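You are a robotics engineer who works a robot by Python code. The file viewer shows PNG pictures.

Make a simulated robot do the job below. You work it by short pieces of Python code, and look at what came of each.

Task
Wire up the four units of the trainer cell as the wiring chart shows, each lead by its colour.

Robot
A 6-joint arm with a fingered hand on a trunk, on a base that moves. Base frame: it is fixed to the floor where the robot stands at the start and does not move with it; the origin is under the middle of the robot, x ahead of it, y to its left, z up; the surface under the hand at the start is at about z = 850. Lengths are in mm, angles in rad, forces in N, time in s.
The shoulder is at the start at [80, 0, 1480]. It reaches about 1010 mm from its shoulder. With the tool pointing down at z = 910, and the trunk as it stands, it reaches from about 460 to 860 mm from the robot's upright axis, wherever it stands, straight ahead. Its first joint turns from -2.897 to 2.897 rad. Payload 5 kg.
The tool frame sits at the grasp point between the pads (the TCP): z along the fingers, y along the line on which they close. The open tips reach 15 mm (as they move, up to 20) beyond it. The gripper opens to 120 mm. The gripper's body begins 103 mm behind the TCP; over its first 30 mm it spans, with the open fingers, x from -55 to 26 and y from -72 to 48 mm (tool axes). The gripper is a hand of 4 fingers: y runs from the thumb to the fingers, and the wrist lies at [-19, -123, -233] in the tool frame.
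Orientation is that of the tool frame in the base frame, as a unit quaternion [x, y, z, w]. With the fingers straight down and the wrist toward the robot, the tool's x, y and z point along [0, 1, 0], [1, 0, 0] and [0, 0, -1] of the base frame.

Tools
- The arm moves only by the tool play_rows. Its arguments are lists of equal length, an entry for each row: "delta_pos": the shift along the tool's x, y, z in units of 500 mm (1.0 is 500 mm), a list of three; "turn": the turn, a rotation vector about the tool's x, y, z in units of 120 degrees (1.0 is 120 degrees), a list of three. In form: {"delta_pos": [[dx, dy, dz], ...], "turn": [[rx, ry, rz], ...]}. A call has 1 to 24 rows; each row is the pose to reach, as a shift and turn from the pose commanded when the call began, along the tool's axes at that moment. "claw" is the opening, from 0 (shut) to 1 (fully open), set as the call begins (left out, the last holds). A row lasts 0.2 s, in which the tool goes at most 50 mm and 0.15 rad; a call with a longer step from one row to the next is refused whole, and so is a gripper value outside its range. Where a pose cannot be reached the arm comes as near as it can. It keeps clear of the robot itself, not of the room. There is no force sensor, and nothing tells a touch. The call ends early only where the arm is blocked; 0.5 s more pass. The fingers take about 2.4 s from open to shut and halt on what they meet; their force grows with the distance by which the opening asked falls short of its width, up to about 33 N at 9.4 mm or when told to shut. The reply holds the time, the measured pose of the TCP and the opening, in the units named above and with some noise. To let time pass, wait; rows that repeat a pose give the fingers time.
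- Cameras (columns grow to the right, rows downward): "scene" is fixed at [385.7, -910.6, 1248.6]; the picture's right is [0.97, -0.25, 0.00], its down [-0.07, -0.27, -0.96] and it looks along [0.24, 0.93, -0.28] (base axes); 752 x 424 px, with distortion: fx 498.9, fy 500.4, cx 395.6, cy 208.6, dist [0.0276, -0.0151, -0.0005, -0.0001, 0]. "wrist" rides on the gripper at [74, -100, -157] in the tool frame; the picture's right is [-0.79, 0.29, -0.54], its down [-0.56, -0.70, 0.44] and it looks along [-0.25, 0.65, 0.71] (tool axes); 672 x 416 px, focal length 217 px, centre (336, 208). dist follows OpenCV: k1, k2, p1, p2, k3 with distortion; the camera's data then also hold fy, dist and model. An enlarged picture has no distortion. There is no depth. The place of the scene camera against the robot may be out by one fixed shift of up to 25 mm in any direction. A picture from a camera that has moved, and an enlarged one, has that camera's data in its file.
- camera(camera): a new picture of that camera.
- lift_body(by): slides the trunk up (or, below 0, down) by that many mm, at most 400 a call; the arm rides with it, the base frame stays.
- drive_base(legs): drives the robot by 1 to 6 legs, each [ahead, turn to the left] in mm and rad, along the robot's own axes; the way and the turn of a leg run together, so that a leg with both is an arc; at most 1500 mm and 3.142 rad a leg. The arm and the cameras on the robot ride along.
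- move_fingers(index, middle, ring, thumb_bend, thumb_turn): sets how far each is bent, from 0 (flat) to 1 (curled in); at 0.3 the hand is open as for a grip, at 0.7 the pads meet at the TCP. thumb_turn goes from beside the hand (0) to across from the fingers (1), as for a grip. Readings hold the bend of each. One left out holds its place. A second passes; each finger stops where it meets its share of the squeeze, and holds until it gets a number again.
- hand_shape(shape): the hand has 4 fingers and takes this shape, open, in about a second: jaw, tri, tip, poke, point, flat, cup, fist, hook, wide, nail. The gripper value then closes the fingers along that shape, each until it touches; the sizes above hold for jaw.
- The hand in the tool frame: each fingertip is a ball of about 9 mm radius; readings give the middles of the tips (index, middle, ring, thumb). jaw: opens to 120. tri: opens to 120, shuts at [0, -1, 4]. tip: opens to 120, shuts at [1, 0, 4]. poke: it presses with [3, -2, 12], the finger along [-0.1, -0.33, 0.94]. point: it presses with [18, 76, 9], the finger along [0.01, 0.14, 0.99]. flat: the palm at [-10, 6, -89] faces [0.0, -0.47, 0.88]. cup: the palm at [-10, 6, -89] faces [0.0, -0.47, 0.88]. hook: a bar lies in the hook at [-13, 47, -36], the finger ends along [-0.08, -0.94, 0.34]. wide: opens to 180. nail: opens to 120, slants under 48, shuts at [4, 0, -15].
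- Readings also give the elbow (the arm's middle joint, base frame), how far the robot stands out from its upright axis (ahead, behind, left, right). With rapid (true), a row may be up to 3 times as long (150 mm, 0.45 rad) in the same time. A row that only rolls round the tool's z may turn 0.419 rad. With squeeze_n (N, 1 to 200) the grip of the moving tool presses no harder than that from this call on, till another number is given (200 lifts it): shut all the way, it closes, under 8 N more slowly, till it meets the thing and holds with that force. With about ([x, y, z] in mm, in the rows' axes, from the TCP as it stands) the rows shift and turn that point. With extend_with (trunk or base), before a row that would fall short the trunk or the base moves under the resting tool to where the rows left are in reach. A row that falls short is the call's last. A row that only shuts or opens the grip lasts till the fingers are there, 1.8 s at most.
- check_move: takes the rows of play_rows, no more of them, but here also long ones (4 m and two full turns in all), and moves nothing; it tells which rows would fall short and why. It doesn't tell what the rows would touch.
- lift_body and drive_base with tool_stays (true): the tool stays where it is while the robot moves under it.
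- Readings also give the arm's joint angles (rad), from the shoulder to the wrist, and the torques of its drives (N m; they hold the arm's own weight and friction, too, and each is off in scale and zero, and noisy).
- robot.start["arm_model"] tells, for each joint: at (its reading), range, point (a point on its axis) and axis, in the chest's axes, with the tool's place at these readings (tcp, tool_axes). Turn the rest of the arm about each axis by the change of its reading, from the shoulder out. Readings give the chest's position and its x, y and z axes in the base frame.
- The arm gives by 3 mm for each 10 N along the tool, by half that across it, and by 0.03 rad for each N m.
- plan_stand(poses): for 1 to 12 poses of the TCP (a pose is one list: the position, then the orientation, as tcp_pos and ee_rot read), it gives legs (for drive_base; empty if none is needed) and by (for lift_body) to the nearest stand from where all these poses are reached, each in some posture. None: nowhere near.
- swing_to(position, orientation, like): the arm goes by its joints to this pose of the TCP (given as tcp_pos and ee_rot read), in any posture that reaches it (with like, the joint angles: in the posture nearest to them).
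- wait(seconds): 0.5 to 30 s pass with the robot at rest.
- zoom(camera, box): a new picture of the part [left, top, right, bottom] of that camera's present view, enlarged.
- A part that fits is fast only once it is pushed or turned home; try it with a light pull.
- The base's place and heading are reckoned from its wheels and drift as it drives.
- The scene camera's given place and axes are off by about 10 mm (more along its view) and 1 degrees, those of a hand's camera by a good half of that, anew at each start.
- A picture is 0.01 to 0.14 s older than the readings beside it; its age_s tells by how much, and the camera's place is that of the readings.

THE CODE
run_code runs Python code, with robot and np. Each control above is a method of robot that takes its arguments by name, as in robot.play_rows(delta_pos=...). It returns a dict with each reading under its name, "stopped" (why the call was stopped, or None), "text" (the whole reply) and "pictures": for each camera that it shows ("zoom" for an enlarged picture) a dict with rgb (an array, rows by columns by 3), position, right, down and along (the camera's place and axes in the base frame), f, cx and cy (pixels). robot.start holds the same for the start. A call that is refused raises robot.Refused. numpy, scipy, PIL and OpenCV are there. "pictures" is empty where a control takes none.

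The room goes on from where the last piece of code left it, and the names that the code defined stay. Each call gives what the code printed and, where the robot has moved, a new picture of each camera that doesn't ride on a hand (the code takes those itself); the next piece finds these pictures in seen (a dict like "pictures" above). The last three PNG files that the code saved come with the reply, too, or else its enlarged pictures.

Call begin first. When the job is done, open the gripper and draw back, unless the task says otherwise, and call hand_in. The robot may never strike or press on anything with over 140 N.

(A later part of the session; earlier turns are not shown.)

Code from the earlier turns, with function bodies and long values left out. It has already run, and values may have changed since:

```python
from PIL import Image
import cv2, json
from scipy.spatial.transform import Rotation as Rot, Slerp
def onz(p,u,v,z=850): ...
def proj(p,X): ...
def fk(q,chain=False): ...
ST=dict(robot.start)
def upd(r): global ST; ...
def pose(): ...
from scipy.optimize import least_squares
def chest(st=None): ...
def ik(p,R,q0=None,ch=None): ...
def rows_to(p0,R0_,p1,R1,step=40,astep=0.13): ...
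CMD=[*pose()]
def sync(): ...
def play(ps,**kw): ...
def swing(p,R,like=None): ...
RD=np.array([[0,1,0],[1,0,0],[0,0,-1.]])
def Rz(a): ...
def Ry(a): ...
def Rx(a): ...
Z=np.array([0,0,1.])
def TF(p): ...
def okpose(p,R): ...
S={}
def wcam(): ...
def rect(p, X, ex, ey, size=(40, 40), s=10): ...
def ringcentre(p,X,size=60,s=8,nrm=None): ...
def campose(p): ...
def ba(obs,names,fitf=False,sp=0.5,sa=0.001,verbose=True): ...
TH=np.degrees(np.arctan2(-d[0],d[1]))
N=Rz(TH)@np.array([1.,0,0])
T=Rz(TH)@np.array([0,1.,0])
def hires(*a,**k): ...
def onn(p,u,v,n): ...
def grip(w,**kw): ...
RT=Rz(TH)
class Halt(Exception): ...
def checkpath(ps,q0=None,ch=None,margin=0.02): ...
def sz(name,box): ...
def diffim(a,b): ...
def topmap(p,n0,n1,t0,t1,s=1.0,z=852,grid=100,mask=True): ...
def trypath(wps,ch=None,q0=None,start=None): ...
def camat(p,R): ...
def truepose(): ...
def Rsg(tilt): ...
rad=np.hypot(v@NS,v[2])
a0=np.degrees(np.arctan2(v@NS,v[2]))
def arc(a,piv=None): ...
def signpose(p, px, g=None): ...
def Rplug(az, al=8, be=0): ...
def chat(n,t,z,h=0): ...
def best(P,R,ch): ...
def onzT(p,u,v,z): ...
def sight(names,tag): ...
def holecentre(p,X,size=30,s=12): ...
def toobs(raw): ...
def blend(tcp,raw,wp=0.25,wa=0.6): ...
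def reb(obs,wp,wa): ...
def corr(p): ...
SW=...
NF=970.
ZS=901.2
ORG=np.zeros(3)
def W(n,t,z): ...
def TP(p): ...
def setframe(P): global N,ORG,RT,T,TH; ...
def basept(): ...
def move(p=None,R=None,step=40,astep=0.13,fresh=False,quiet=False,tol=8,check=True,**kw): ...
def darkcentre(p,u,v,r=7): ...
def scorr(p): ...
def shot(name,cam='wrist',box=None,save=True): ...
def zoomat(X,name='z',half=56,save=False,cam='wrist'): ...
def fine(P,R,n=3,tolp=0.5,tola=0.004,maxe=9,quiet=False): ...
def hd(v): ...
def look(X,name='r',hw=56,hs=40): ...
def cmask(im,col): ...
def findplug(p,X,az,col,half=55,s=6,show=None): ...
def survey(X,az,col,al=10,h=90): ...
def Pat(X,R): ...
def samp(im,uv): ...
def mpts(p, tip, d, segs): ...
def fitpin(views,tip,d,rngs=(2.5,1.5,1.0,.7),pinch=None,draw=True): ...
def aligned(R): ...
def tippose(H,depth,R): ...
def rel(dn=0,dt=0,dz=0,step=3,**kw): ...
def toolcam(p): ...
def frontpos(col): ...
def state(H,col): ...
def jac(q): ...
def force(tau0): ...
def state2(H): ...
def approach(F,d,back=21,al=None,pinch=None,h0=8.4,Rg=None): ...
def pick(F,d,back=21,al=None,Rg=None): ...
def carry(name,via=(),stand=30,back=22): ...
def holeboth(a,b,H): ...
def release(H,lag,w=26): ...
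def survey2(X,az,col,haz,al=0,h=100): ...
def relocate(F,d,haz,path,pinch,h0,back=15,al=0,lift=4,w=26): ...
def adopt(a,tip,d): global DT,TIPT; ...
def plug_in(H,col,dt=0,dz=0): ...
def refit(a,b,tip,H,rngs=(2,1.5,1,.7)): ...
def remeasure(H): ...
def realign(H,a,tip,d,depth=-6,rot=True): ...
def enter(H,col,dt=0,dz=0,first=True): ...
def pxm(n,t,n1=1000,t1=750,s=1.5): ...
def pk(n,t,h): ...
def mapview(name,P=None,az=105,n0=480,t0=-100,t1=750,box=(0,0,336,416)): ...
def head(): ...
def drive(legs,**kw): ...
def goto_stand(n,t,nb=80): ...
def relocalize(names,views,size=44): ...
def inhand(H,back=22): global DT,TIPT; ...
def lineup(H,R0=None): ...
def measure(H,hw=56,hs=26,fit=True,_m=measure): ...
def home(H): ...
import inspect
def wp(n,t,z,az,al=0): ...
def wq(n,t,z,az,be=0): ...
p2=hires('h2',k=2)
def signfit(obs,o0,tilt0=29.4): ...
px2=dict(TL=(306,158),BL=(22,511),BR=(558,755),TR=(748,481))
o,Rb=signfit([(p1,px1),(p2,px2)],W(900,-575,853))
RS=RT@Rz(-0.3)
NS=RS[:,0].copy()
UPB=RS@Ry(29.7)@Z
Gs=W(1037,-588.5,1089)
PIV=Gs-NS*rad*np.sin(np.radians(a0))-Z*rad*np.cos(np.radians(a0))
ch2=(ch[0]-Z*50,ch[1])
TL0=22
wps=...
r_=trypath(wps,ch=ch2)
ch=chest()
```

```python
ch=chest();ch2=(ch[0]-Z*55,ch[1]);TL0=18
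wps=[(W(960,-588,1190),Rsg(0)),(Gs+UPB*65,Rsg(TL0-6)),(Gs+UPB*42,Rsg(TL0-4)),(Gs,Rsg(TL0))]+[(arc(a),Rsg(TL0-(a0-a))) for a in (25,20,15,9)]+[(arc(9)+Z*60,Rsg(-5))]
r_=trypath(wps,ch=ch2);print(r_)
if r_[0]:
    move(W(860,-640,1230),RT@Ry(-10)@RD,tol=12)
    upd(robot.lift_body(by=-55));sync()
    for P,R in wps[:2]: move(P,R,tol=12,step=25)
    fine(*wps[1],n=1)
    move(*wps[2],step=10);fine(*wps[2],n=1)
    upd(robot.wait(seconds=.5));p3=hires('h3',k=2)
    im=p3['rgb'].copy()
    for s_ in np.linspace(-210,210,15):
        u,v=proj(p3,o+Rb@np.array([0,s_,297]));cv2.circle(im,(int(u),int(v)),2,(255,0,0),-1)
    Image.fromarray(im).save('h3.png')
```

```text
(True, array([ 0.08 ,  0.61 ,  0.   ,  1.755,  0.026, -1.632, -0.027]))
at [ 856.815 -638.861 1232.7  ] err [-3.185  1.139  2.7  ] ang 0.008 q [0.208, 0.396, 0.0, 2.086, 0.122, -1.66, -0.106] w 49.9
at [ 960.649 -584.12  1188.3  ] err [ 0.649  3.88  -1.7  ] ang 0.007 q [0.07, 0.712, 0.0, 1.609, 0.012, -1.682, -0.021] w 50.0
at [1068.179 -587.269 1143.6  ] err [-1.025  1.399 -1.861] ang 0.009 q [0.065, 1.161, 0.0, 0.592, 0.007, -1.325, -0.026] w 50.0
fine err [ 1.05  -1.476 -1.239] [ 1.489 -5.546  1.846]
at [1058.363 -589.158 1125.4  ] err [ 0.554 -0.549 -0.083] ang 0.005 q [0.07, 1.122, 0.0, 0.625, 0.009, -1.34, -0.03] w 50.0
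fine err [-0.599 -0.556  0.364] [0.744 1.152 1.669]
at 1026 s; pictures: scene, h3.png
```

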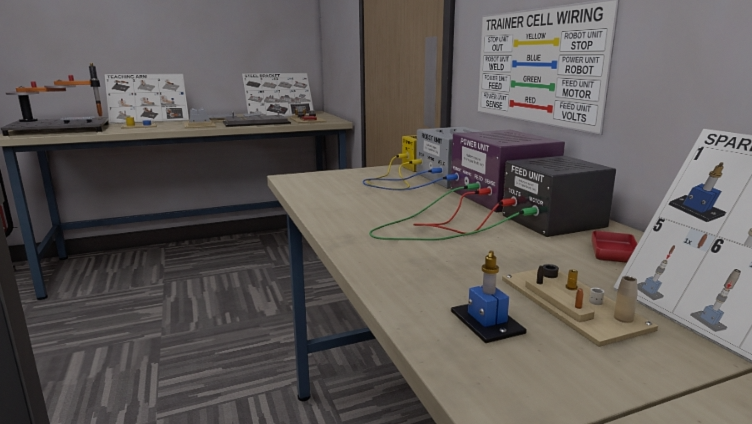

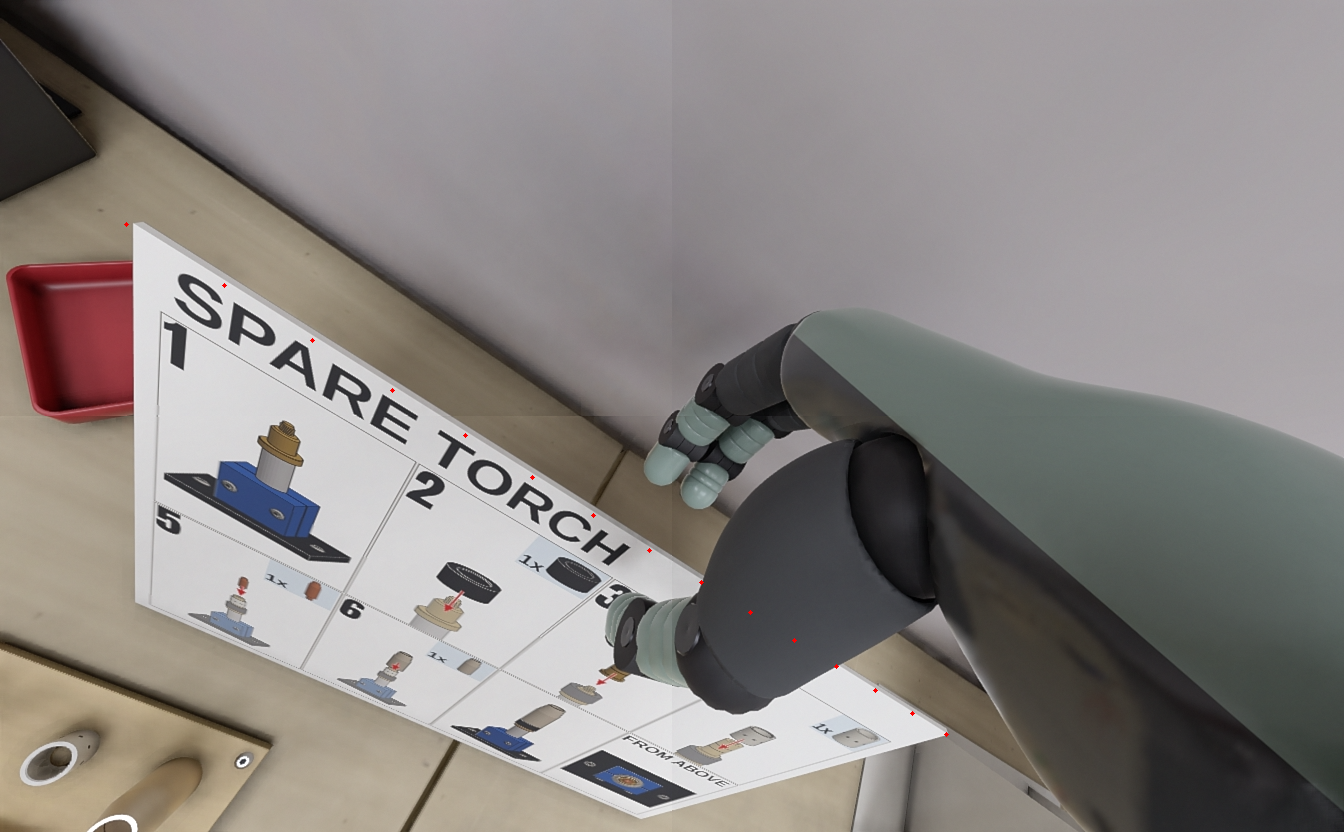

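```python
px3=dict(TL=(133,223),BL=(135,602),BR=(641,818),TR=(948,735))
o,Rb=signfit([(p2,px2),(p3,px3)],o)
o3,Rb3=signfit([(p3,px3)],o)
Gn=o+Rb@np.array([2,0,268.]);print(TP(Gn),TP(o3+Rb3@np.array([2,0,268.])))
Gs=Gs+N*np.clip(TF(Gn-Gs)[0],-3,3);print(TP(Gs))
PIV=Gs-NS*rad*np.sin(np.radians(a0))-Z*rad*np.cos(np.radians(a0))
move(Gs+UPB*15,Rsg(TL0),step=8);move(Gs,Rsg(TL0),step=6);fine(Gs,Rsg(TL0),n=2)
print(ST['joint torques'])
grip(0,squeeze_n=200);upd(robot.wait(seconds=1));print(ST['grip_width'],ST['fingertips'],TF(pose()[0]-CMD[0]),ST['joint torques'])
p4=hires('h4',k=2)
```

```text
bottom mid [ 903.446 -587.565  858.055] yaw,tilt,roll [-0.547 30.079  0.033] top mid [1052.292 -589.154 1115.06 ] res [ 0.7  2.8  1.1 -0.8  1.8 -0.3  0.2  1.3 -1.1 -0.1 -1.4 -1.3  0.9  1.5 -1.1 -0.7]
bottom mid [ 903.945 -588.028  858.185] yaw,tilt,roll [-0.395 29.949  0.246] top mid [1052.202 -590.326 1115.524] res [-0.   0.6 -0.8 -1.4  1.4  0.5 -0.1 -0.1]
[1039.489 -589.015 1088.963] [1039.459 -590.114 1089.398]
[1039.489 -588.5   1089.   ]
at [1046.392 -586.757 1101.9  ] err [-0.529  1.782 -0.129] ang 0.006 q [0.07, 1.175, 0.0, 0.459, 0.014, -1.299, -0.028] w 50.0
at [1037.465 -586.863 1088.1  ] err [-2.023  1.637 -0.9  ] ang 0.006 q [0.068, 1.107, 0.0, 0.565, 0.012, -1.335, -0.028] w 50.0
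fine err [ 0.588 -0.155  0.34 ] [-4.752 -0.48   0.752]
[-2.22, 26.91, -0.23, 7.4, -0.11, 0.74, 0.37]
0.1 [[13.6, 6.6, 5.5], [-9.1, 6.7, 4.6], [-33.1, -6.0, -75.8], [0.4, -9.2, 2.3]] [ 1.293  0.201 -0.2  ] [-0.48, 28.49, 0.22, 8.87, -0.08, 1.06, 0.38]
at 1033 s; pictures: scene, h4.png
```

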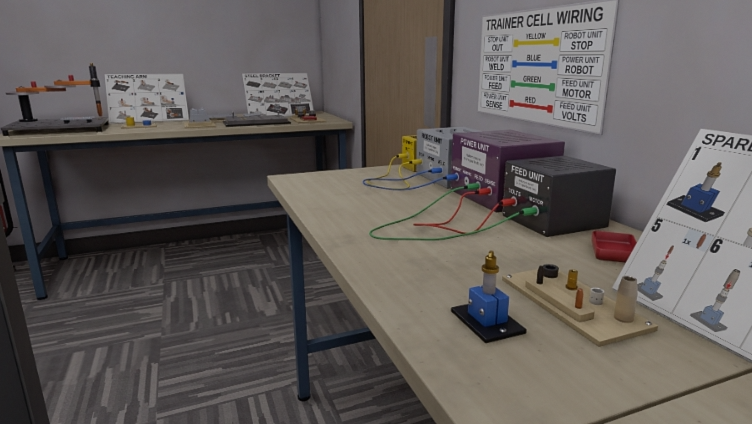

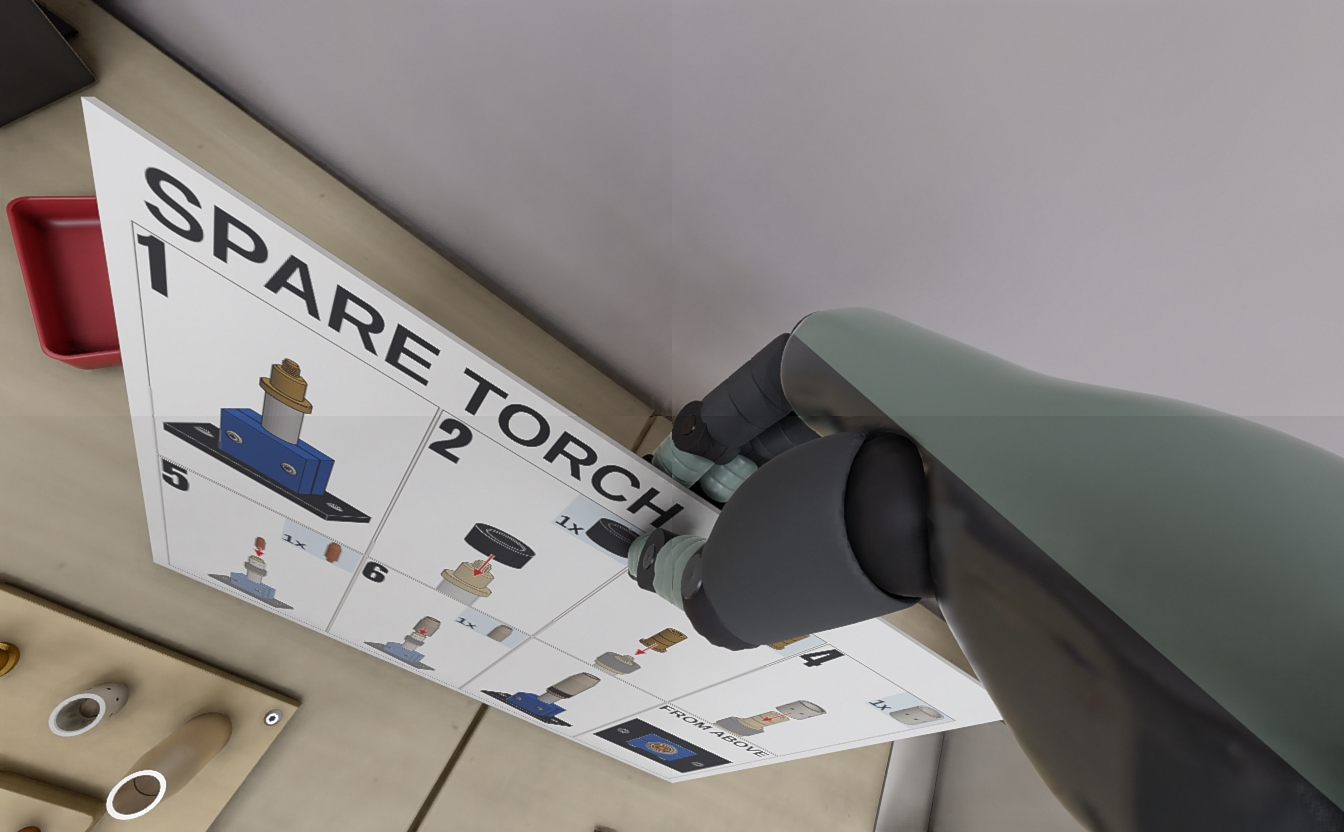

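```python
signpose(p4,dict(TL=(81,97),BL=(154,562),BR=(672,782)))
for a in (27,24,21,18,15,12,10):
    move(arc(a)+Z*0.5,Rsg(TL0-(a0-a)),step=7,astep=.03,quiet=True,tol=10)
    print(a,TF(pose()[0]-CMD[0]).round(1),ST['grip_width'],ST['joint torques'][1])
upd(robot.wait(seconds=.5));p5=hires('h5',k=2)
```

```text
bottom mid [ 902.179 -580.786  858.699] yaw,tilt,roll [ 0.609 30.011  0.188] grip in board [  2.459  -0.479 267.227] res [-0.   0.6 -1.3 -1.7  1.8  0.3 -0.2]
27 [ 0.7 -1.   0.8] 0.1 27.71
24 [ 0.5 -0.6  1.4] 0.1 25.56
21 [ 1.2 -0.5  1.2] 0.1 24.03
18 [ 0.5  0.7 -0.4] 0.1 24.47
15 [1.2 1.2 1. ] 0.1 23.06
12 [ 0.4 -0.  -0.4] 0.1 22.93
10 [ 1.8  1.2 -0.4] 0.1 22.56
at 1041 s; pictures: scene, h5.png
```

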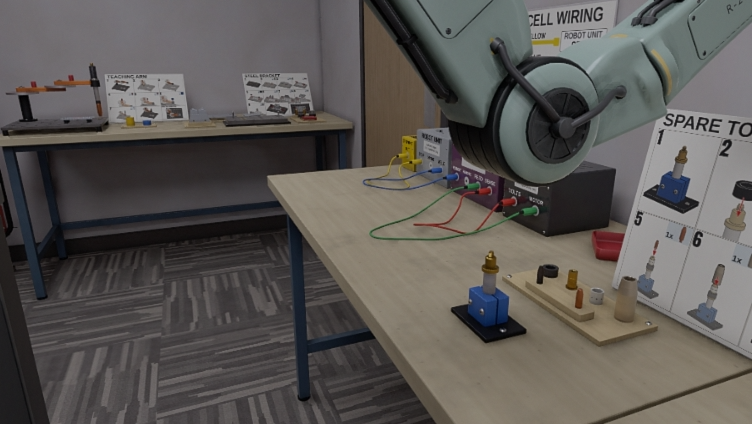

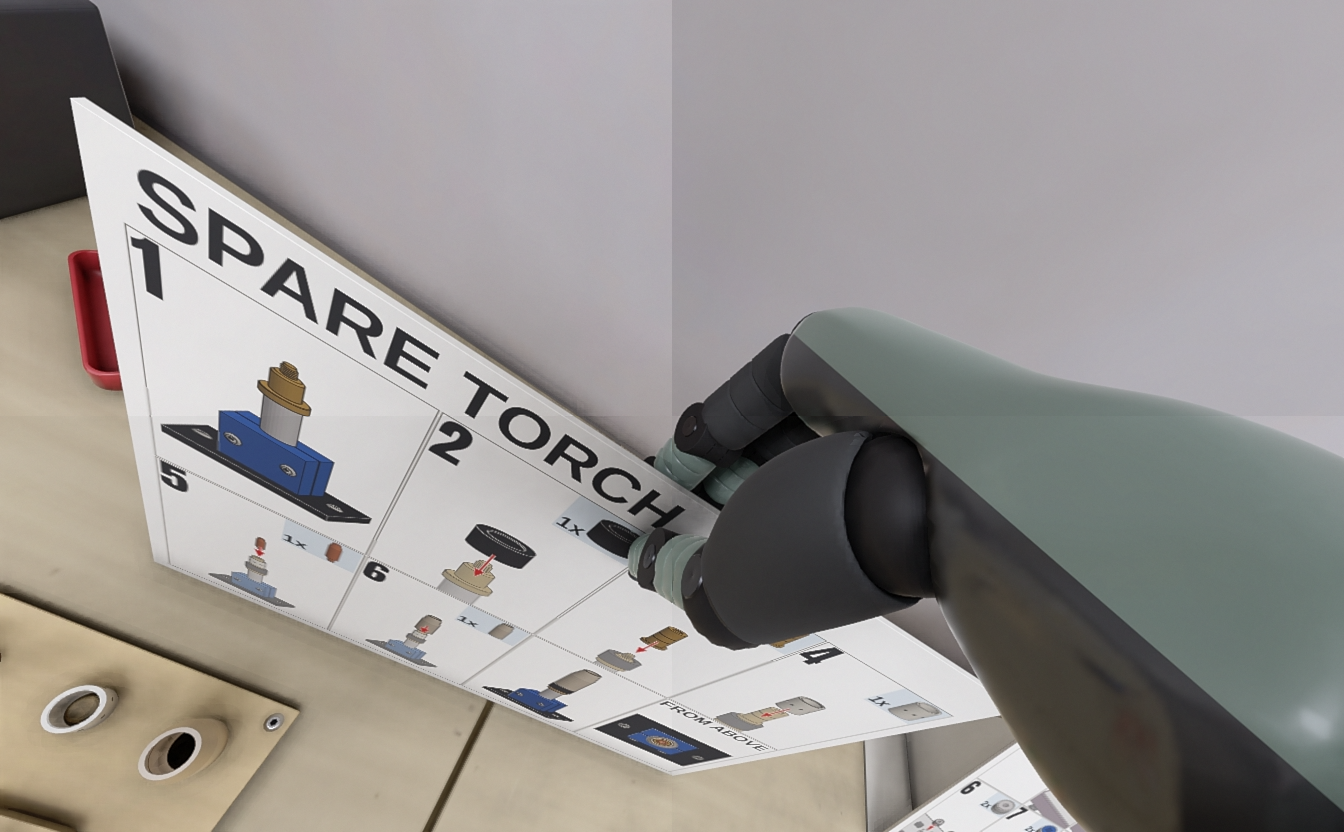

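```python
signpose(p5,dict(TL=(70,98),BL=(154,562),BR=(673,775)))
move(arc(9.5)+Z*8,Rsg(-3),step=3,astep=.02,quiet=True)
move(arc(9.5)+Z*60,Rsg(-5),step=6,astep=.02)
upd(robot.wait(seconds=1));p6=hires('h6',k=2)
```

```text
bottom mid [ 902.425 -577.813  859.011] yaw,tilt,roll [1.173 9.295 0.426] grip in board [  2.473   0.205 267.157] res [-0.   0.6 -1.2 -1.5  1.7  0.3 -0.2]
at [ 947.599 -588.535 1181.   ] err [ 0.66  -0.519 -1.466] ang 0.009 q [0.075, 0.621, 0.0, 1.731, 0.014, -1.618, -0.021] w 0.1
at 1045 s; pictures: scene, h6.png
```

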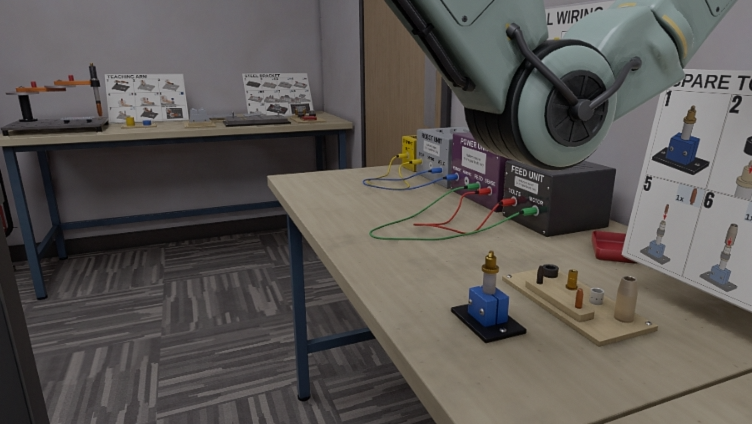

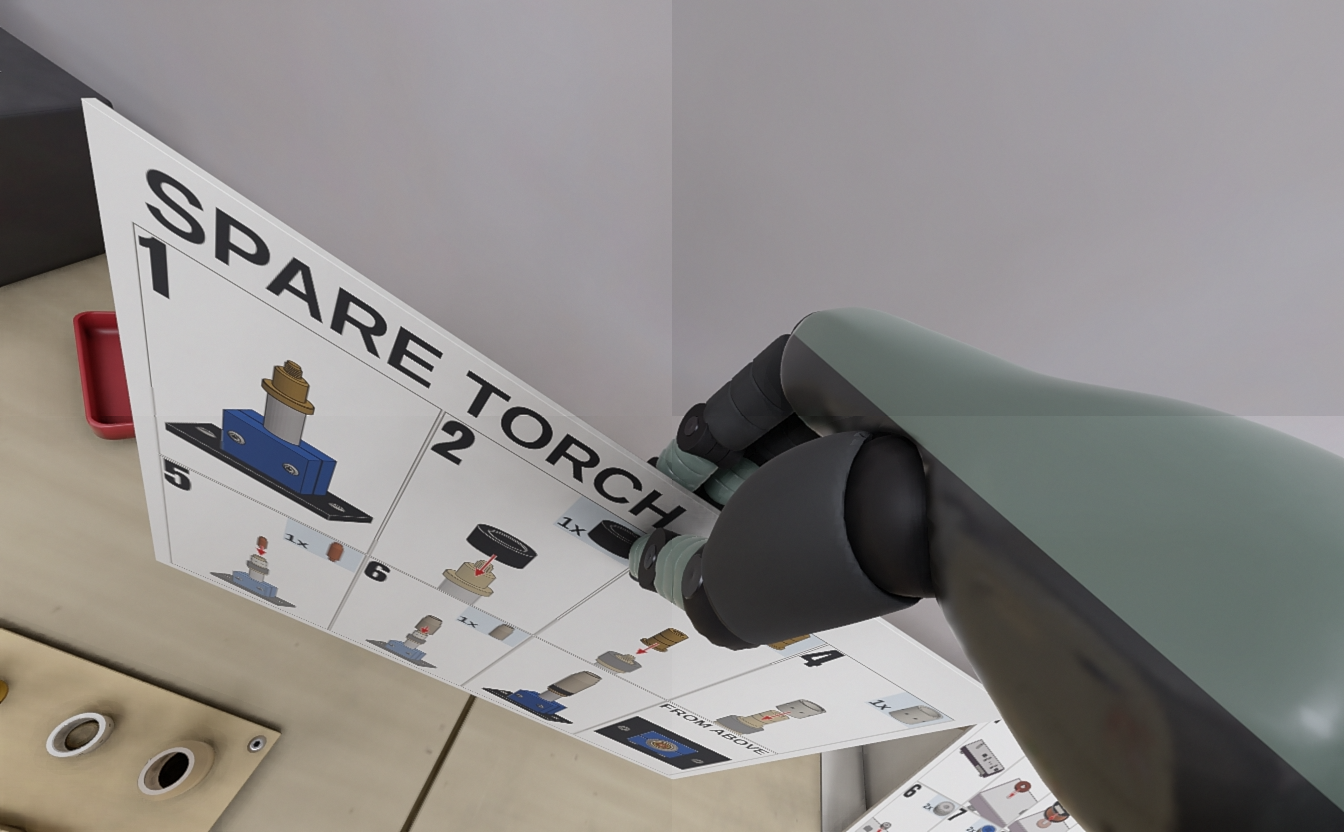

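```python
signpose(p6,dict(TL=(81,99),BL=(157,560),BR=(675,779)))
move(CMD[0]+Z*40,Rsg(-6),step=8,astep=.02)
upd(robot.lift_body(by=58));sync();print(chest()[0],TP(CMD[0]))
bp=basept()
wps=[(W(940,-588,1313),Rsg(-7)),(W(bp[0]+680,-588,1313),Rsg(-7))]
print(trypath(wps))
for P,R in wps: move(P,R,step=10,astep=.02)
upd(robot.wait(seconds=1));p7=hires('h7',k=2)
ch=chest();bp=basept()
for nb in (80,50):
    ch2=(ch[0]+N*(nb-bp[0]),ch[1])
    for n_,z_,tl in ((760,1313,-7),(680,1250,-7),(594,1200,-7),(594,1122,-5),(594,1122,-3),(688,1089,18),(780,1089,18),(847,1089,18),(880,1145,12)):
        q,e=ik(W(n_,-588,z_),Rsg(tl),np.array([0.07,.3,0,1.9,0,-1.6,0]),ch2);el=ch2[1]@fk(q,True)[3]+ch2[0]
        print(nb,n_,z_,tl,'%.1f'%e,q.round(2),TP(el).round(0))
```

```text
bottom mid [ 912.037 -581.549  916.991] yaw,tilt,roll [ 0.537  6.66  -0.096] grip in board [  2.601   0.76  266.69 ] res [-0.   0.2 -0.4 -0.6  0.6  0.1 -0.1]
at [ 948.373 -588.758 1221.4  ] err [ 1.435 -0.743 -1.066] ang 0.007 q [0.075, 0.674, 0.0, 1.766, 0.016, -1.691, -0.019] w 0.1
[ 274.7 -540.6 1557.1] [ 948.811 -587.916 1277.7  ]
(True, array([ 0.091,  0.598,  0.   ,  2.08 ,  0.037, -1.911, -0.024]))
at [ 939.125 -587.7   1315.4  ] err [-0.875  0.3    2.4  ] ang 0.012 q [0.08, 0.703, 0.0, 1.833, 0.031, -1.761, -0.021] w 0.1
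at [ 866.078 -587.376 1315.   ] err [-0.969  0.624  2.   ] ang 0.012 q [0.087, 0.593, 0.0, 2.089, 0.038, -1.906, -0.019] w 0.1
80 760 1313 -7 0.0 [ 0.09  0.6   0.    2.08  0.04 -1.91 -0.02] [ 423. -596. 1242.]
80 680 1250 -7 0.0 [ 0.1   0.34  0.    2.31  0.05 -1.88 -0.03] [ 334. -593. 1186.]
80 594 1200 -7 0.0 [ 0.12  0.06  0.    2.5   0.06 -1.79 -0.05] [ 226. -587. 1153.]
80 594 1122 -5 0.0 [ 0.12 -0.07  0.    2.36  0.05 -1.56 -0.06] [ 171. -583. 1148.]
80 594 1122 -3 0.0 [ 0.12 -0.05  0.    2.35  0.05 -1.61 -0.06] [ 182. -583. 1149.]
80 688 1089 18 0.0 [ 0.09  0.36  0.    1.81  0.02 -1.84 -0.04] [ 341. -591. 1189.]
80 780 1089 18 0.0 [ 0.08  0.57  0.    1.46  0.01 -1.69 -0.04] [ 413. -593. 1234.]
80 847 1089 18 0.0 [ 0.08  0.74  0.    1.13  0.01 -1.54 -0.03] [ 466. -594. 1284.]
80 880 1145 12 0.0 [ 0.08  0.8   0.    1.18  0.01 -1.54 -0.03] [ 481. -594. 1301.]
50 760 1313 -7 0.0 [ 0.09  0.64  0.    1.98  0.03 -1.85 -0.02] [ 407. -596. 1254.]
50 680 1250 -7 0.0 [ 0.1   0.39  0.    2.21  0.04 -1.83 -0.03] [ 322. -594. 1195.]
50 594 1200 -7 0.0 [ 0.12  0.12  0.    2.42  0.05 -1.77 -0.04] [ 220. -589. 1158.]
50 594 1122 -5 0.0 [ 0.11 -0.    0.    2.29  0.05 -1.55 -0.06] [ 170. -585. 1150.]
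50 594 1122 -3 0.0 [ 0.11  0.02  0.    2.28  0.05 -1.6  -0.05] [ 180. -585. 1151.]
50 688 1089 18 0.0 [ 0.09  0.42  0.    1.71  0.01 -1.8  -0.04] [ 334. -592. 1202.]
50 780 1089 18 0.0 [ 0.08  0.64  0.    1.32  0.01 -1.63 -0.03] [ 407. -593. 1254.]
50 847 1089 18 0.0 [ 0.07  0.84  0.    0.94  0.01 -1.45 -0.03] [ 462. -594. 1315.]
50 880 1145 12 0.0 [ 0.07  0.89  0.    0.99  0.01 -1.45 -0.03] [ 473. -595. 1331.]
at 1052 s; pictures: scene, h7.png
```

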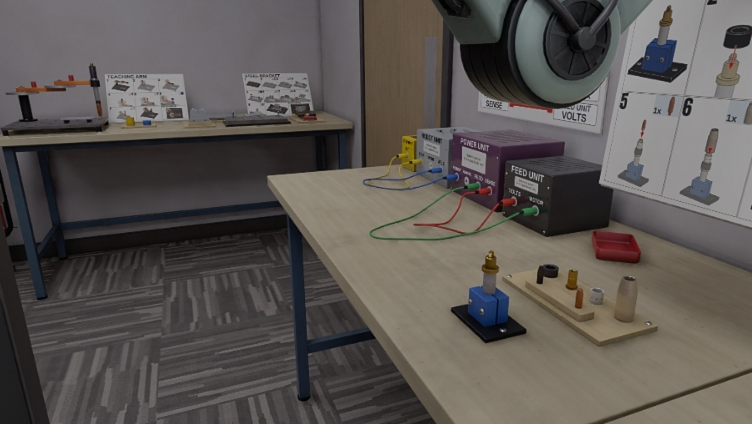

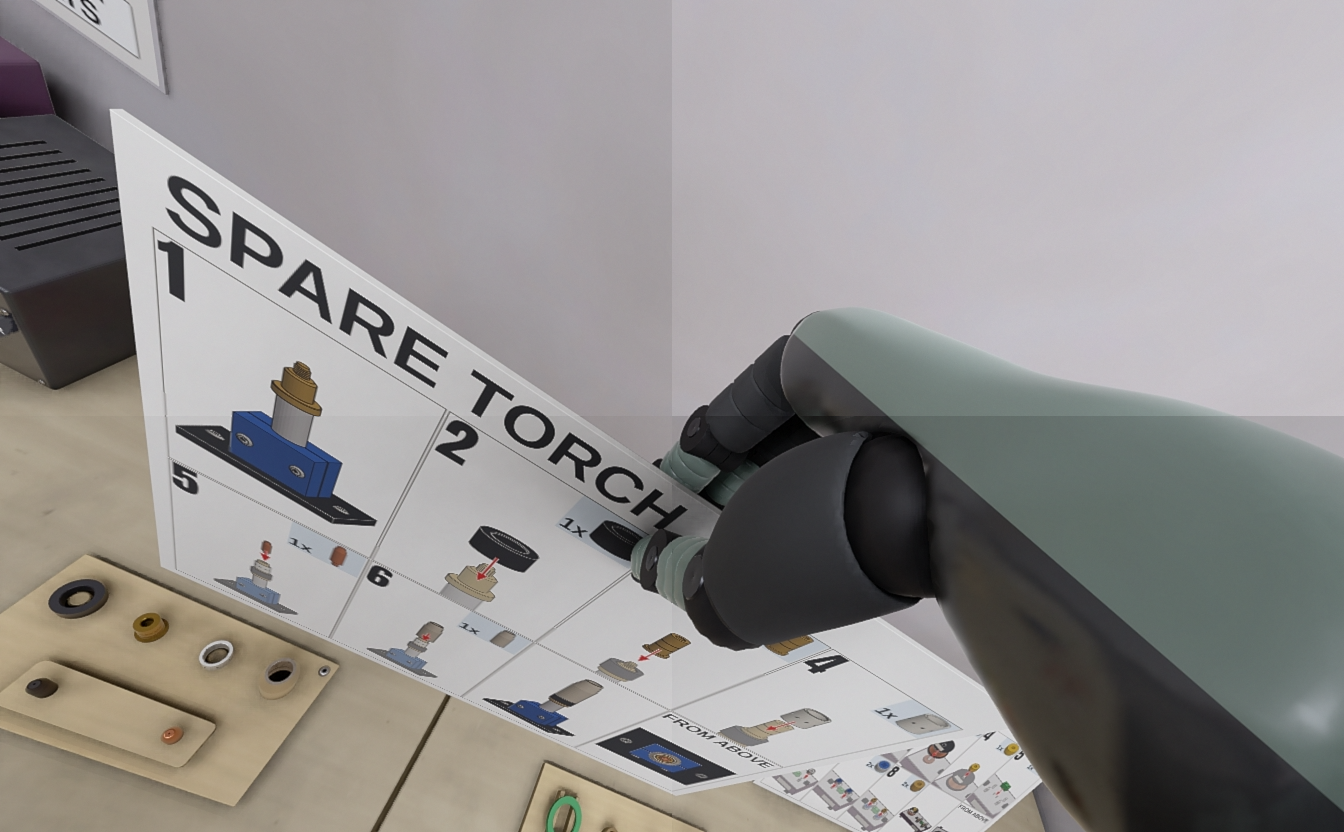

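```python
signpose(p7,dict(TL=(110,110),BL=(162,566),BR=(673,794)))
drive([[75-basept()[0],0]])
drive([[0,np.radians(90-head())]])
shot('w')
```

```text
bottom mid [ 836.744 -580.349 1047.113] yaw,tilt,roll [-0.278  5.306 -0.096] grip in board [  2.336   1.17  268.415] res [-0.   1.  -1.9 -2.6  2.7  0.4 -0.2]
base [  73.252 -587.232    0.   ] head 1.9 None tcp [ 754.319 -591.759 1314.4  ] 0.1
base [  79.427 -590.437    0.   ] head 88.5 None tcp [ 122.995   85.26  1316.2  ] 0.1
at 1058 s; pictures: scene, w.png
```

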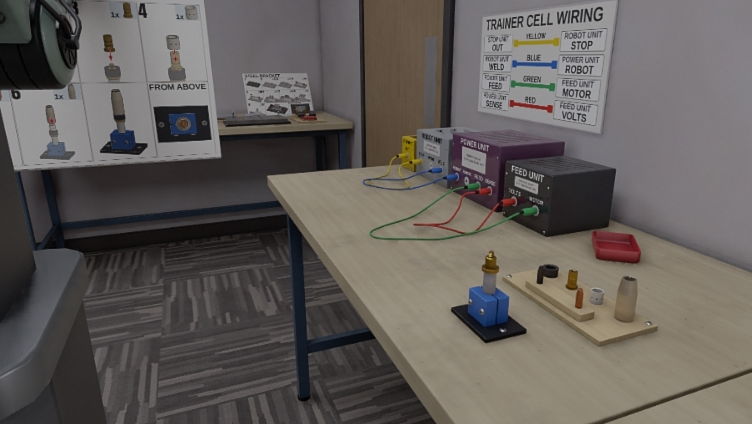

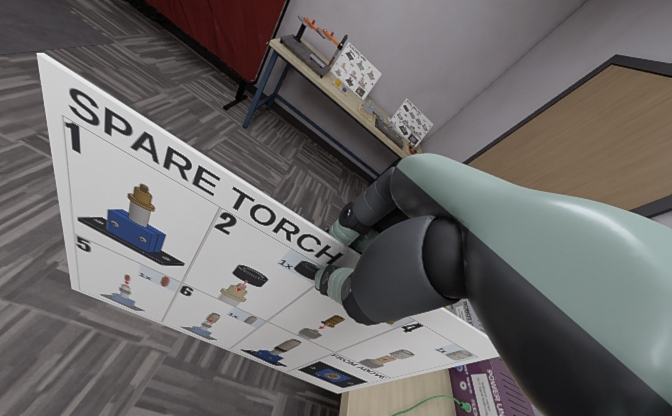

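```python
drive([[0,np.radians(91-head())]])
drive([[372-basept()[1],0]])
drive([[0,np.radians(-head())]])
upd(robot.wait(seconds=.5));p8=hires('h8',k=2)
```

```text
base [  77.124 -592.198    0.   ] head 91.0 None tcp [  92.614   87.133 1315.4  ] 0.1
base [ 54.048 376.317   0.   ] head 91.1 None tcp [  70.485 1056.511 1314.4  ] 0.1
base [ 53.273 376.541   0.   ] head -1.0 None tcp [ 731.729  341.447 1314.7  ] 0.1
at 1070 s; pictures: scene, h8.png
```

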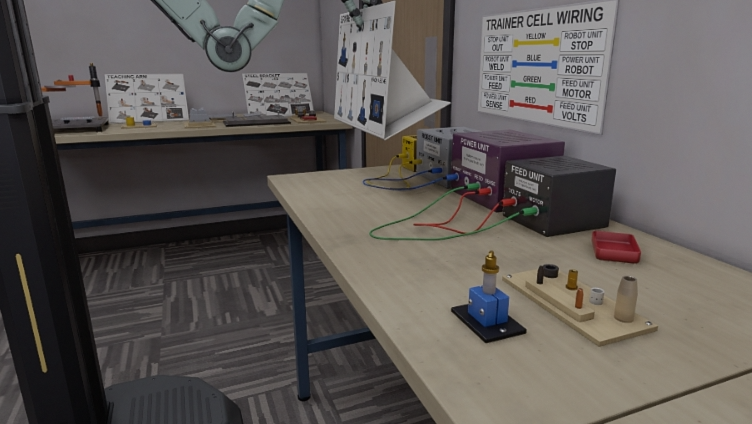

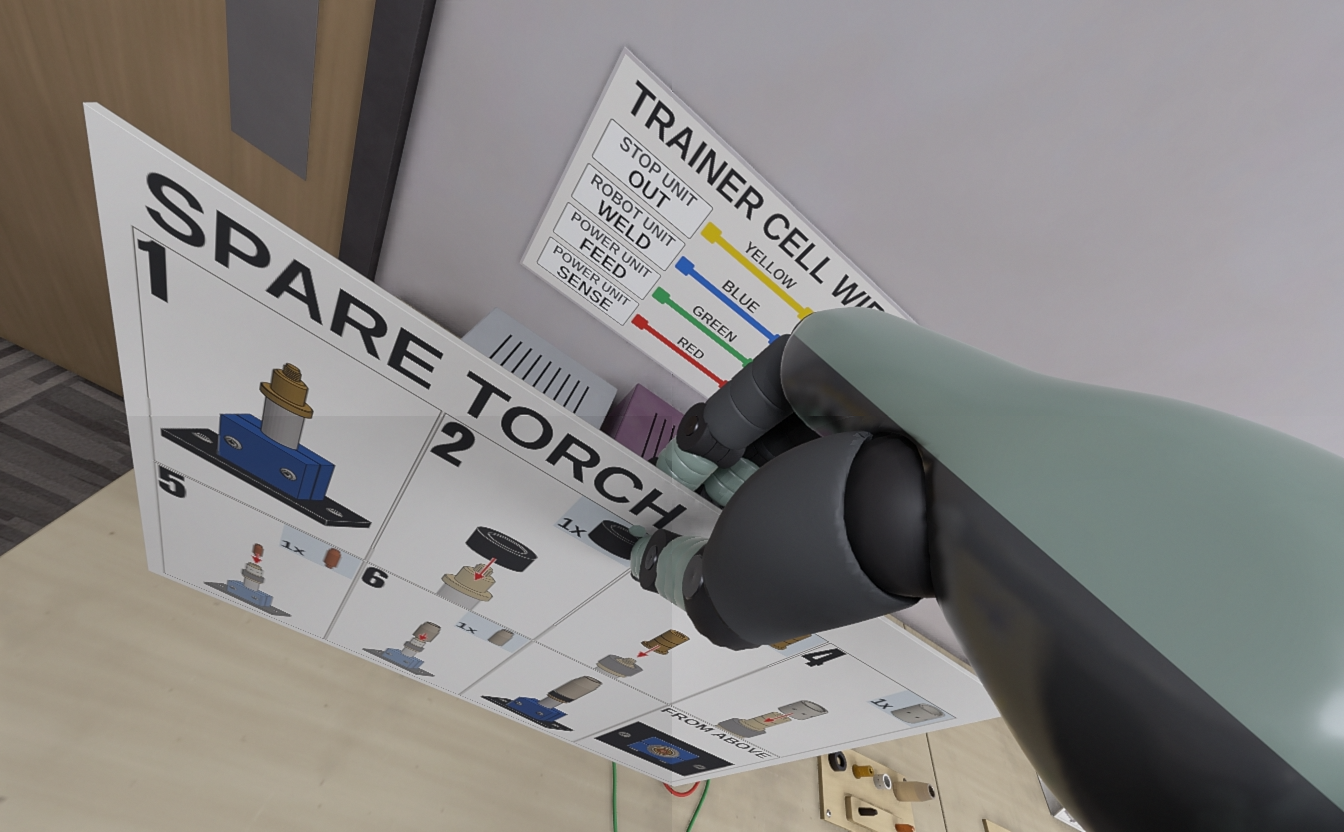

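```python
o8,R8=signpose(p8,dict(TL=(83,103),BL=(148,570),BR=(675,786)));print(TP(o8))
print('left edge',TP(onz(p8,0,554,851)),TP(onz(p8,133,468,851)))
print('board corner',TP(onz(p8,820,756,863)),'green',TP(onz(p8,615,800,853)),TP(onz(p8,697,806,853)))
ps_=shot('sc',cam='scene',box=[300,0,540,135.3],save=False)
im=ps_['rgb'].copy()
for y_,z_ in ((210,0),(-210,0),(-210,297),(210,297)):
    u,v=proj(ps_,o8+R8@np.array([0,y_,z_]));print(y_,z_,round(u,1),round(v,1));cv2.circle(im,(int(u),int(v)),2,(255,0,0),-1)
Image.fromarray(cv2.resize(im,None,fx=1.8,fy=1.8,interpolation=cv2.INTER_CUBIC)).save('r.png')
```

```text
bottom mid [ 701.871  350.897 1049.309] yaw,tilt,roll [-1.676  5.284  0.208] grip in board [  2.512   1.245 267.065] res [-0.   0.3 -0.6 -0.7  0.8  0.1 -0.1]
[ 704.823  342.978 1049.309]
left edge [725.093 700.835 851.   ] [823.502 697.457 851.   ]
board corner [ 829.698 -274.847  863.   ] green [699.344  80.764 853.   ] [719.204 -41.958 853.   ]
210 0 128.3 363.1
-210 0 279.1 428.3
-210 297 318.7 1.1
210 297 149.6 41.8
at 1070 s; pictures: r.png
```

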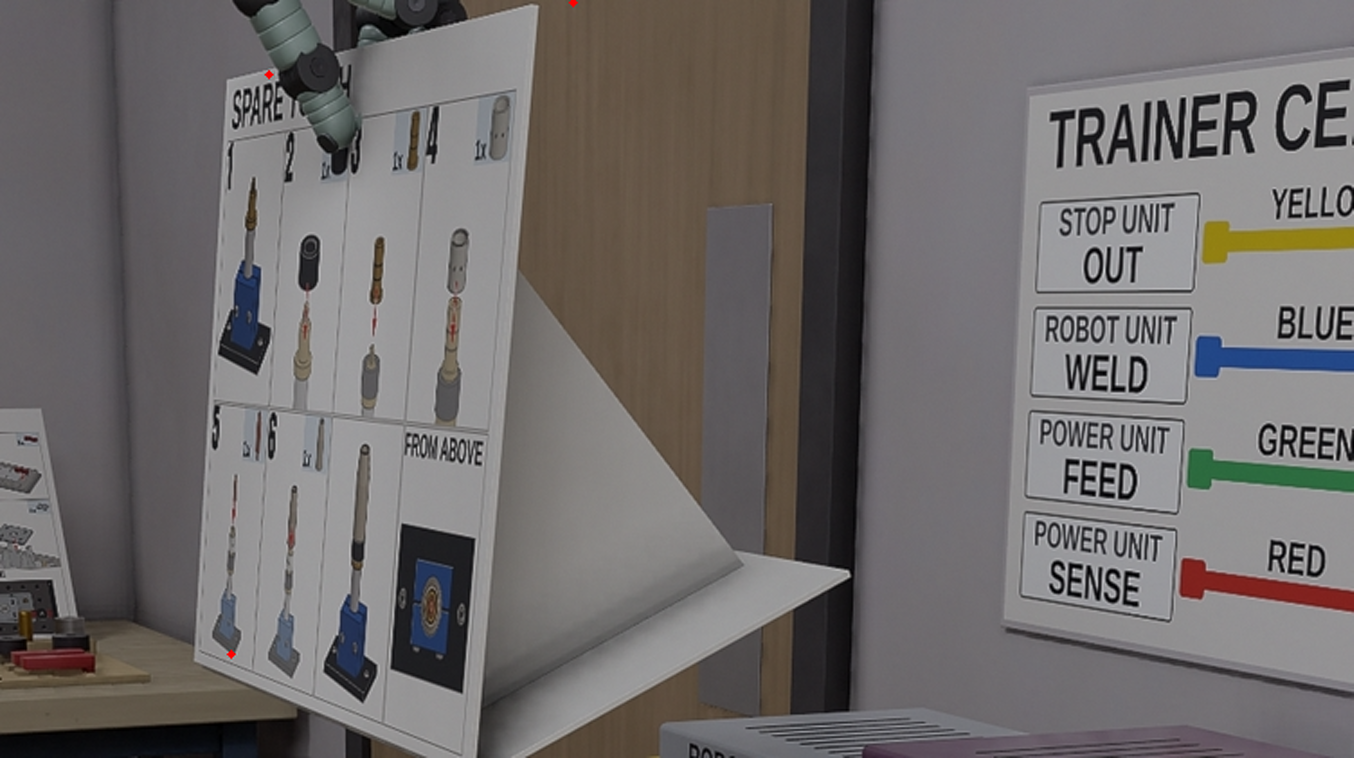

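```python
def fitdrift(o,Rb,psc,pxs,marks):
    # true table coords = Rz(y)@(odo table coords - c)+c+d
    M=dict(TL=(210,297),BL=(210,0),BR=(-210,0),TR=(-210,297));c=TP(o);c[2]=0
    def tr(x,X): return Rz(x[2])@(TP(X)-c)+c+np.array([x[0],x[1],0])
    def f(x):
        res=[]
        for k,uv in pxs.items():
            X=W(*tr(x,o+Rb@np.array([0,M[k][0],M[k][1]])));dd=(proj(psc,X)-np.array(uv))*1400/psc['f'];res+=[dd[0],dd[1]*.5]
        for X,ax,val,w in marks: res.append((tr(x,X)[ax]-val)*w)
        return res
    s=least_squares(f,np.zeros(3));print('drift',s.x,'res',np.round(s.fun,1));return s.x,c
marks=[(onz(p8,0,554,851),1,712,.7),(onz(p8,133,468,851),1,712,.7),(onz(p8,615,800,853),1,97,.5)]
x_,c_=fitdrift(o8,R8,ps_,dict(TL=(226.5/1.8,79/1.8),BL=(194/1.8,660/1.8),TR=(531/1.8,5/1.8)),marks)
def applydrift(x,c):
    global ORG,N,T,RT,TH
    cb=W(*c);TH=TH-x[2];RT=Rz(TH);N=RT[:,0].copy();T=RT[:,1].copy()
    ORG=cb-RT@(c+np.array([x[0],x[1],0]))
    for n in SW: S[n]=W(NF,SW[n],ZS)
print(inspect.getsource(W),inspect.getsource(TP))
```

```text
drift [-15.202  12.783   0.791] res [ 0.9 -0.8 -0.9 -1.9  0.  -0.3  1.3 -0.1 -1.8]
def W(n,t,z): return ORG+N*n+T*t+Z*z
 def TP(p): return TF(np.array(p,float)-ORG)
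at 1070 s; pictures: none, as the robot has not moved
```

```python
applydrift(x_,c_);print(basept(),head(),TP(CMD[0]),TP(o8))
yaw_s=Rot.from_matrix(RT.T@R8).as_euler('ZYX',degrees=True)[0]
yaw_h=Rot.from_matrix(RT.T@CMD[1]@RD.T).as_euler('ZYX',degrees=True);print(yaw_s,yaw_h)
RS=RT@Rz(yaw_h[0]+(1.2-yaw_s));NS=(RT@Rz(1.2))[:,0].copy()
PIV=W(548,375,853)
wps=[(W(660,370,1260),Rsg(-7)),(arc(5.6)+Z*60,Rsg(-7)),(arc(5.6)+Z*20,Rsg(-6.5))]
rest=[(arc(5.6),Rsg(-6.5))]+[(arc(a),Rsg(TL0-(a0-a))) for a in (10,15,20,25,a0)]+[(arc(a0)+NS*162,Rsg(TL0))]
print(trypath(wps+rest))
def chk(wl):
    p0,Rr=CMD
    r=robot.check_move(delta_pos=[(Rr.T@(p-p0)/500).tolist() for p,R in wl],turn=[(Rot.from_matrix(Rr.T@R).as_rotvec()/np.radians(120)).tolist() for p,R in wl]);print(r['text'])
chk(wps+rest)
```

```text
[ 37.67  380.328   0.   ] -0.18164673865929615 [ 716.545  354.602 1314.7  ] [ 689.621  355.761 1049.309]
-0.8847851320983132 [-2.446 -7.4    0.197]
(True, array([ 0.025,  0.892,  0.   ,  0.84 ,  0.007, -1.4  , -0.022]))
every row is in reach
fingertips at the last pose, as now bent (base frame): [[792.0, 517.0, 1083.0], [797.0, 494.0, 1084.0], [814.0, 475.0, 1164.0], [781.0, 504.0, 1089.0]]
at 1070 s; pictures: scene
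```

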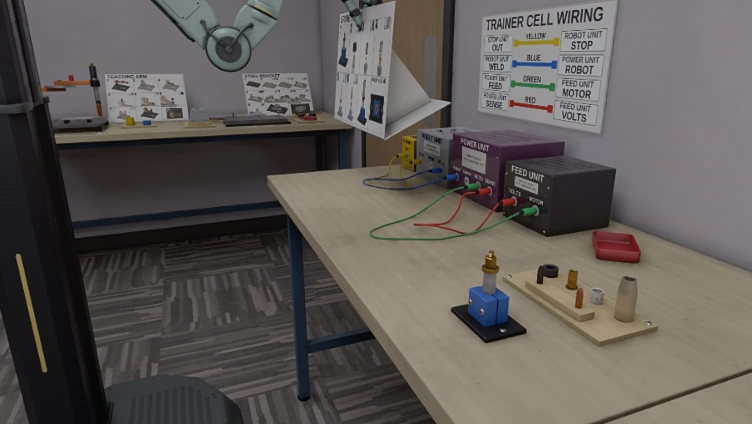

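```python
for P,R in wps: move(P,R,step=10,astep=.02)
upd(robot.wait(seconds=1));p9=hires('h9',k=2)
```

```text
at [ 660.804  370.922 1259.9  ] err [ 0.804  0.922 -0.1  ] ang 0.006 q [0.077, 0.393, 0.0, 2.246, 0.054, -1.868, -0.035] w 0.1
at [ 574.643  376.674 1185.6  ] err [-0.003  1.116  0.784] ang 0.007 q [0.077, 0.072, 0.0, 2.419, 0.054, -1.719, -0.042] w 0.1
at [ 572.762  376.238 1144.3  ] err [-1.884  0.68  -0.516] ang 0.004 q [0.079, -0.005, 0.0, 2.353, 0.051, -1.587, -0.052] w 0.1
at 1078 s; pictures: scene, h9.png
```

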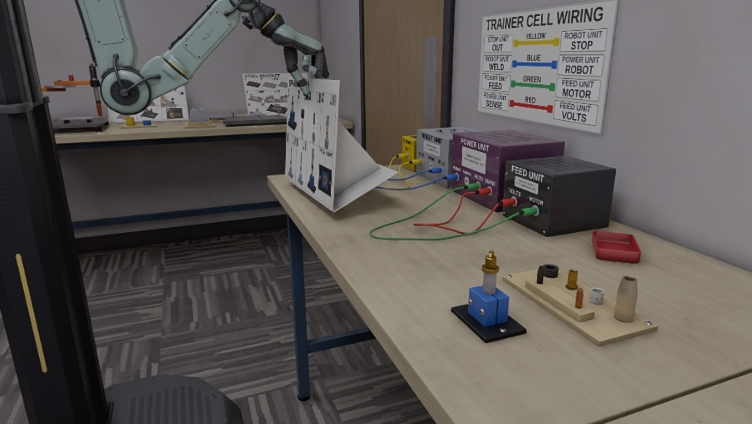

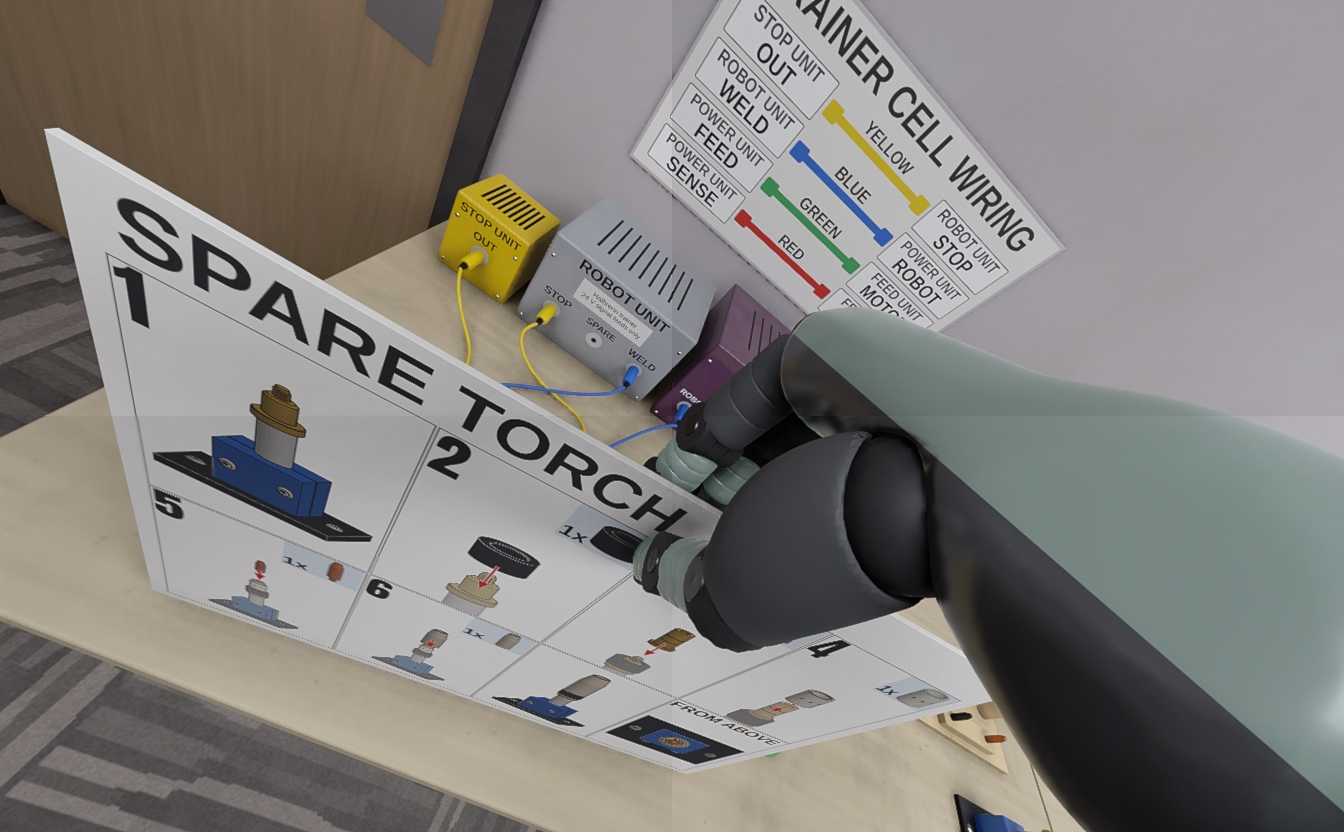

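```python
o9,R9=signpose(p9,dict(TL=(44,130),BL=(152,590),BR=(686,774)));print(TP(o9))
print('front edge',TP(onz(p9,0,617,851)),TP(onz(p9,545,831,851)))
print('left edge',TP(onz(p9,0,437,851)),TP(onz(p9,425,230,851)))
print('SPARE pred',proj(p9,S['SPARE']),'seen',(593,340), TP(onz(p9,593,340,901.2)))
```

```text
bottom mid [552.315 371.229 877.852] yaw,tilt,roll [ 3.328  5.724 -1.477] grip in board [  2.393   1.201 268.097] res [-0.   0.5 -1.  -1.2  1.5  0.2 -0.2]
[544.975 366.439 877.852]
front edge [497.84  623.316 851.   ] [493.62 259.16 851.  ]
left edge [576.338 713.963 851.   ] [1006.448  711.119  851.   ]
SPARE pred [592.355 337.387] seen (593, 340) [966.043 441.836 901.2  ]
at 1078 s; pictures: none, as the robot has not moved
```

```python
RS=RS@Rz(-1)
PIV=W(545,376,853.5)
move(arc(6)+Z*9,Rsg(-6),step=3,astep=.02,quiet=True)
for dz in (5,2,0,-1):
    move(arc(6)+Z*dz,Rsg(-6),step=2,quiet=True);print(dz,TF(pose()[0]-CMD[0]).round(1),ST['joint torques'][1],ST['joint torques'][3])
for a in (9,12,15,18,21,24,27,29):
    move(arc(a)-Z*.7,Rsg(TL0-(a0-a)),step=7,astep=.03,quiet=True,tol=10)
    print(a,TF(pose()[0]-CMD[0]).round(1),ST['grip_width'],ST['joint torques'][1])
upd(robot.wait(seconds=.5));p10=hires('h10',k=2)
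shot('sc',cam='scene',box=[270,70,570,239])
```

```text
5 [ 0.2  1.5 -0. ] 8.56 8.12
2 [-1.1  1.5  0.1] 10.67 8.11
0 [1.  1.2 0.2] 10.17 8.14
-1 [0.3 1.7 0.1] 10.12 8.13
9 [ 0.1  2.4 -0.9] 0.1 11.23
12 [ 1.3  1.  -1.1] 0.1 12.41
15 [1.5 1.  1.3] 0.1 11.41
18 [0.1 1.2 1.2] 0.1 11.42
21 [0.9 1.8 2.2] 0.1 12.4
24 [1.8 2.  1.9] 0.1 12.49
27 [ 1.   0.1 -1.1] 0.1 17.17
29 [ 1.4 -0.1  1.5] 0.1 17.33
at 1091 s; pictures: scene, h10.png, sc.png
```

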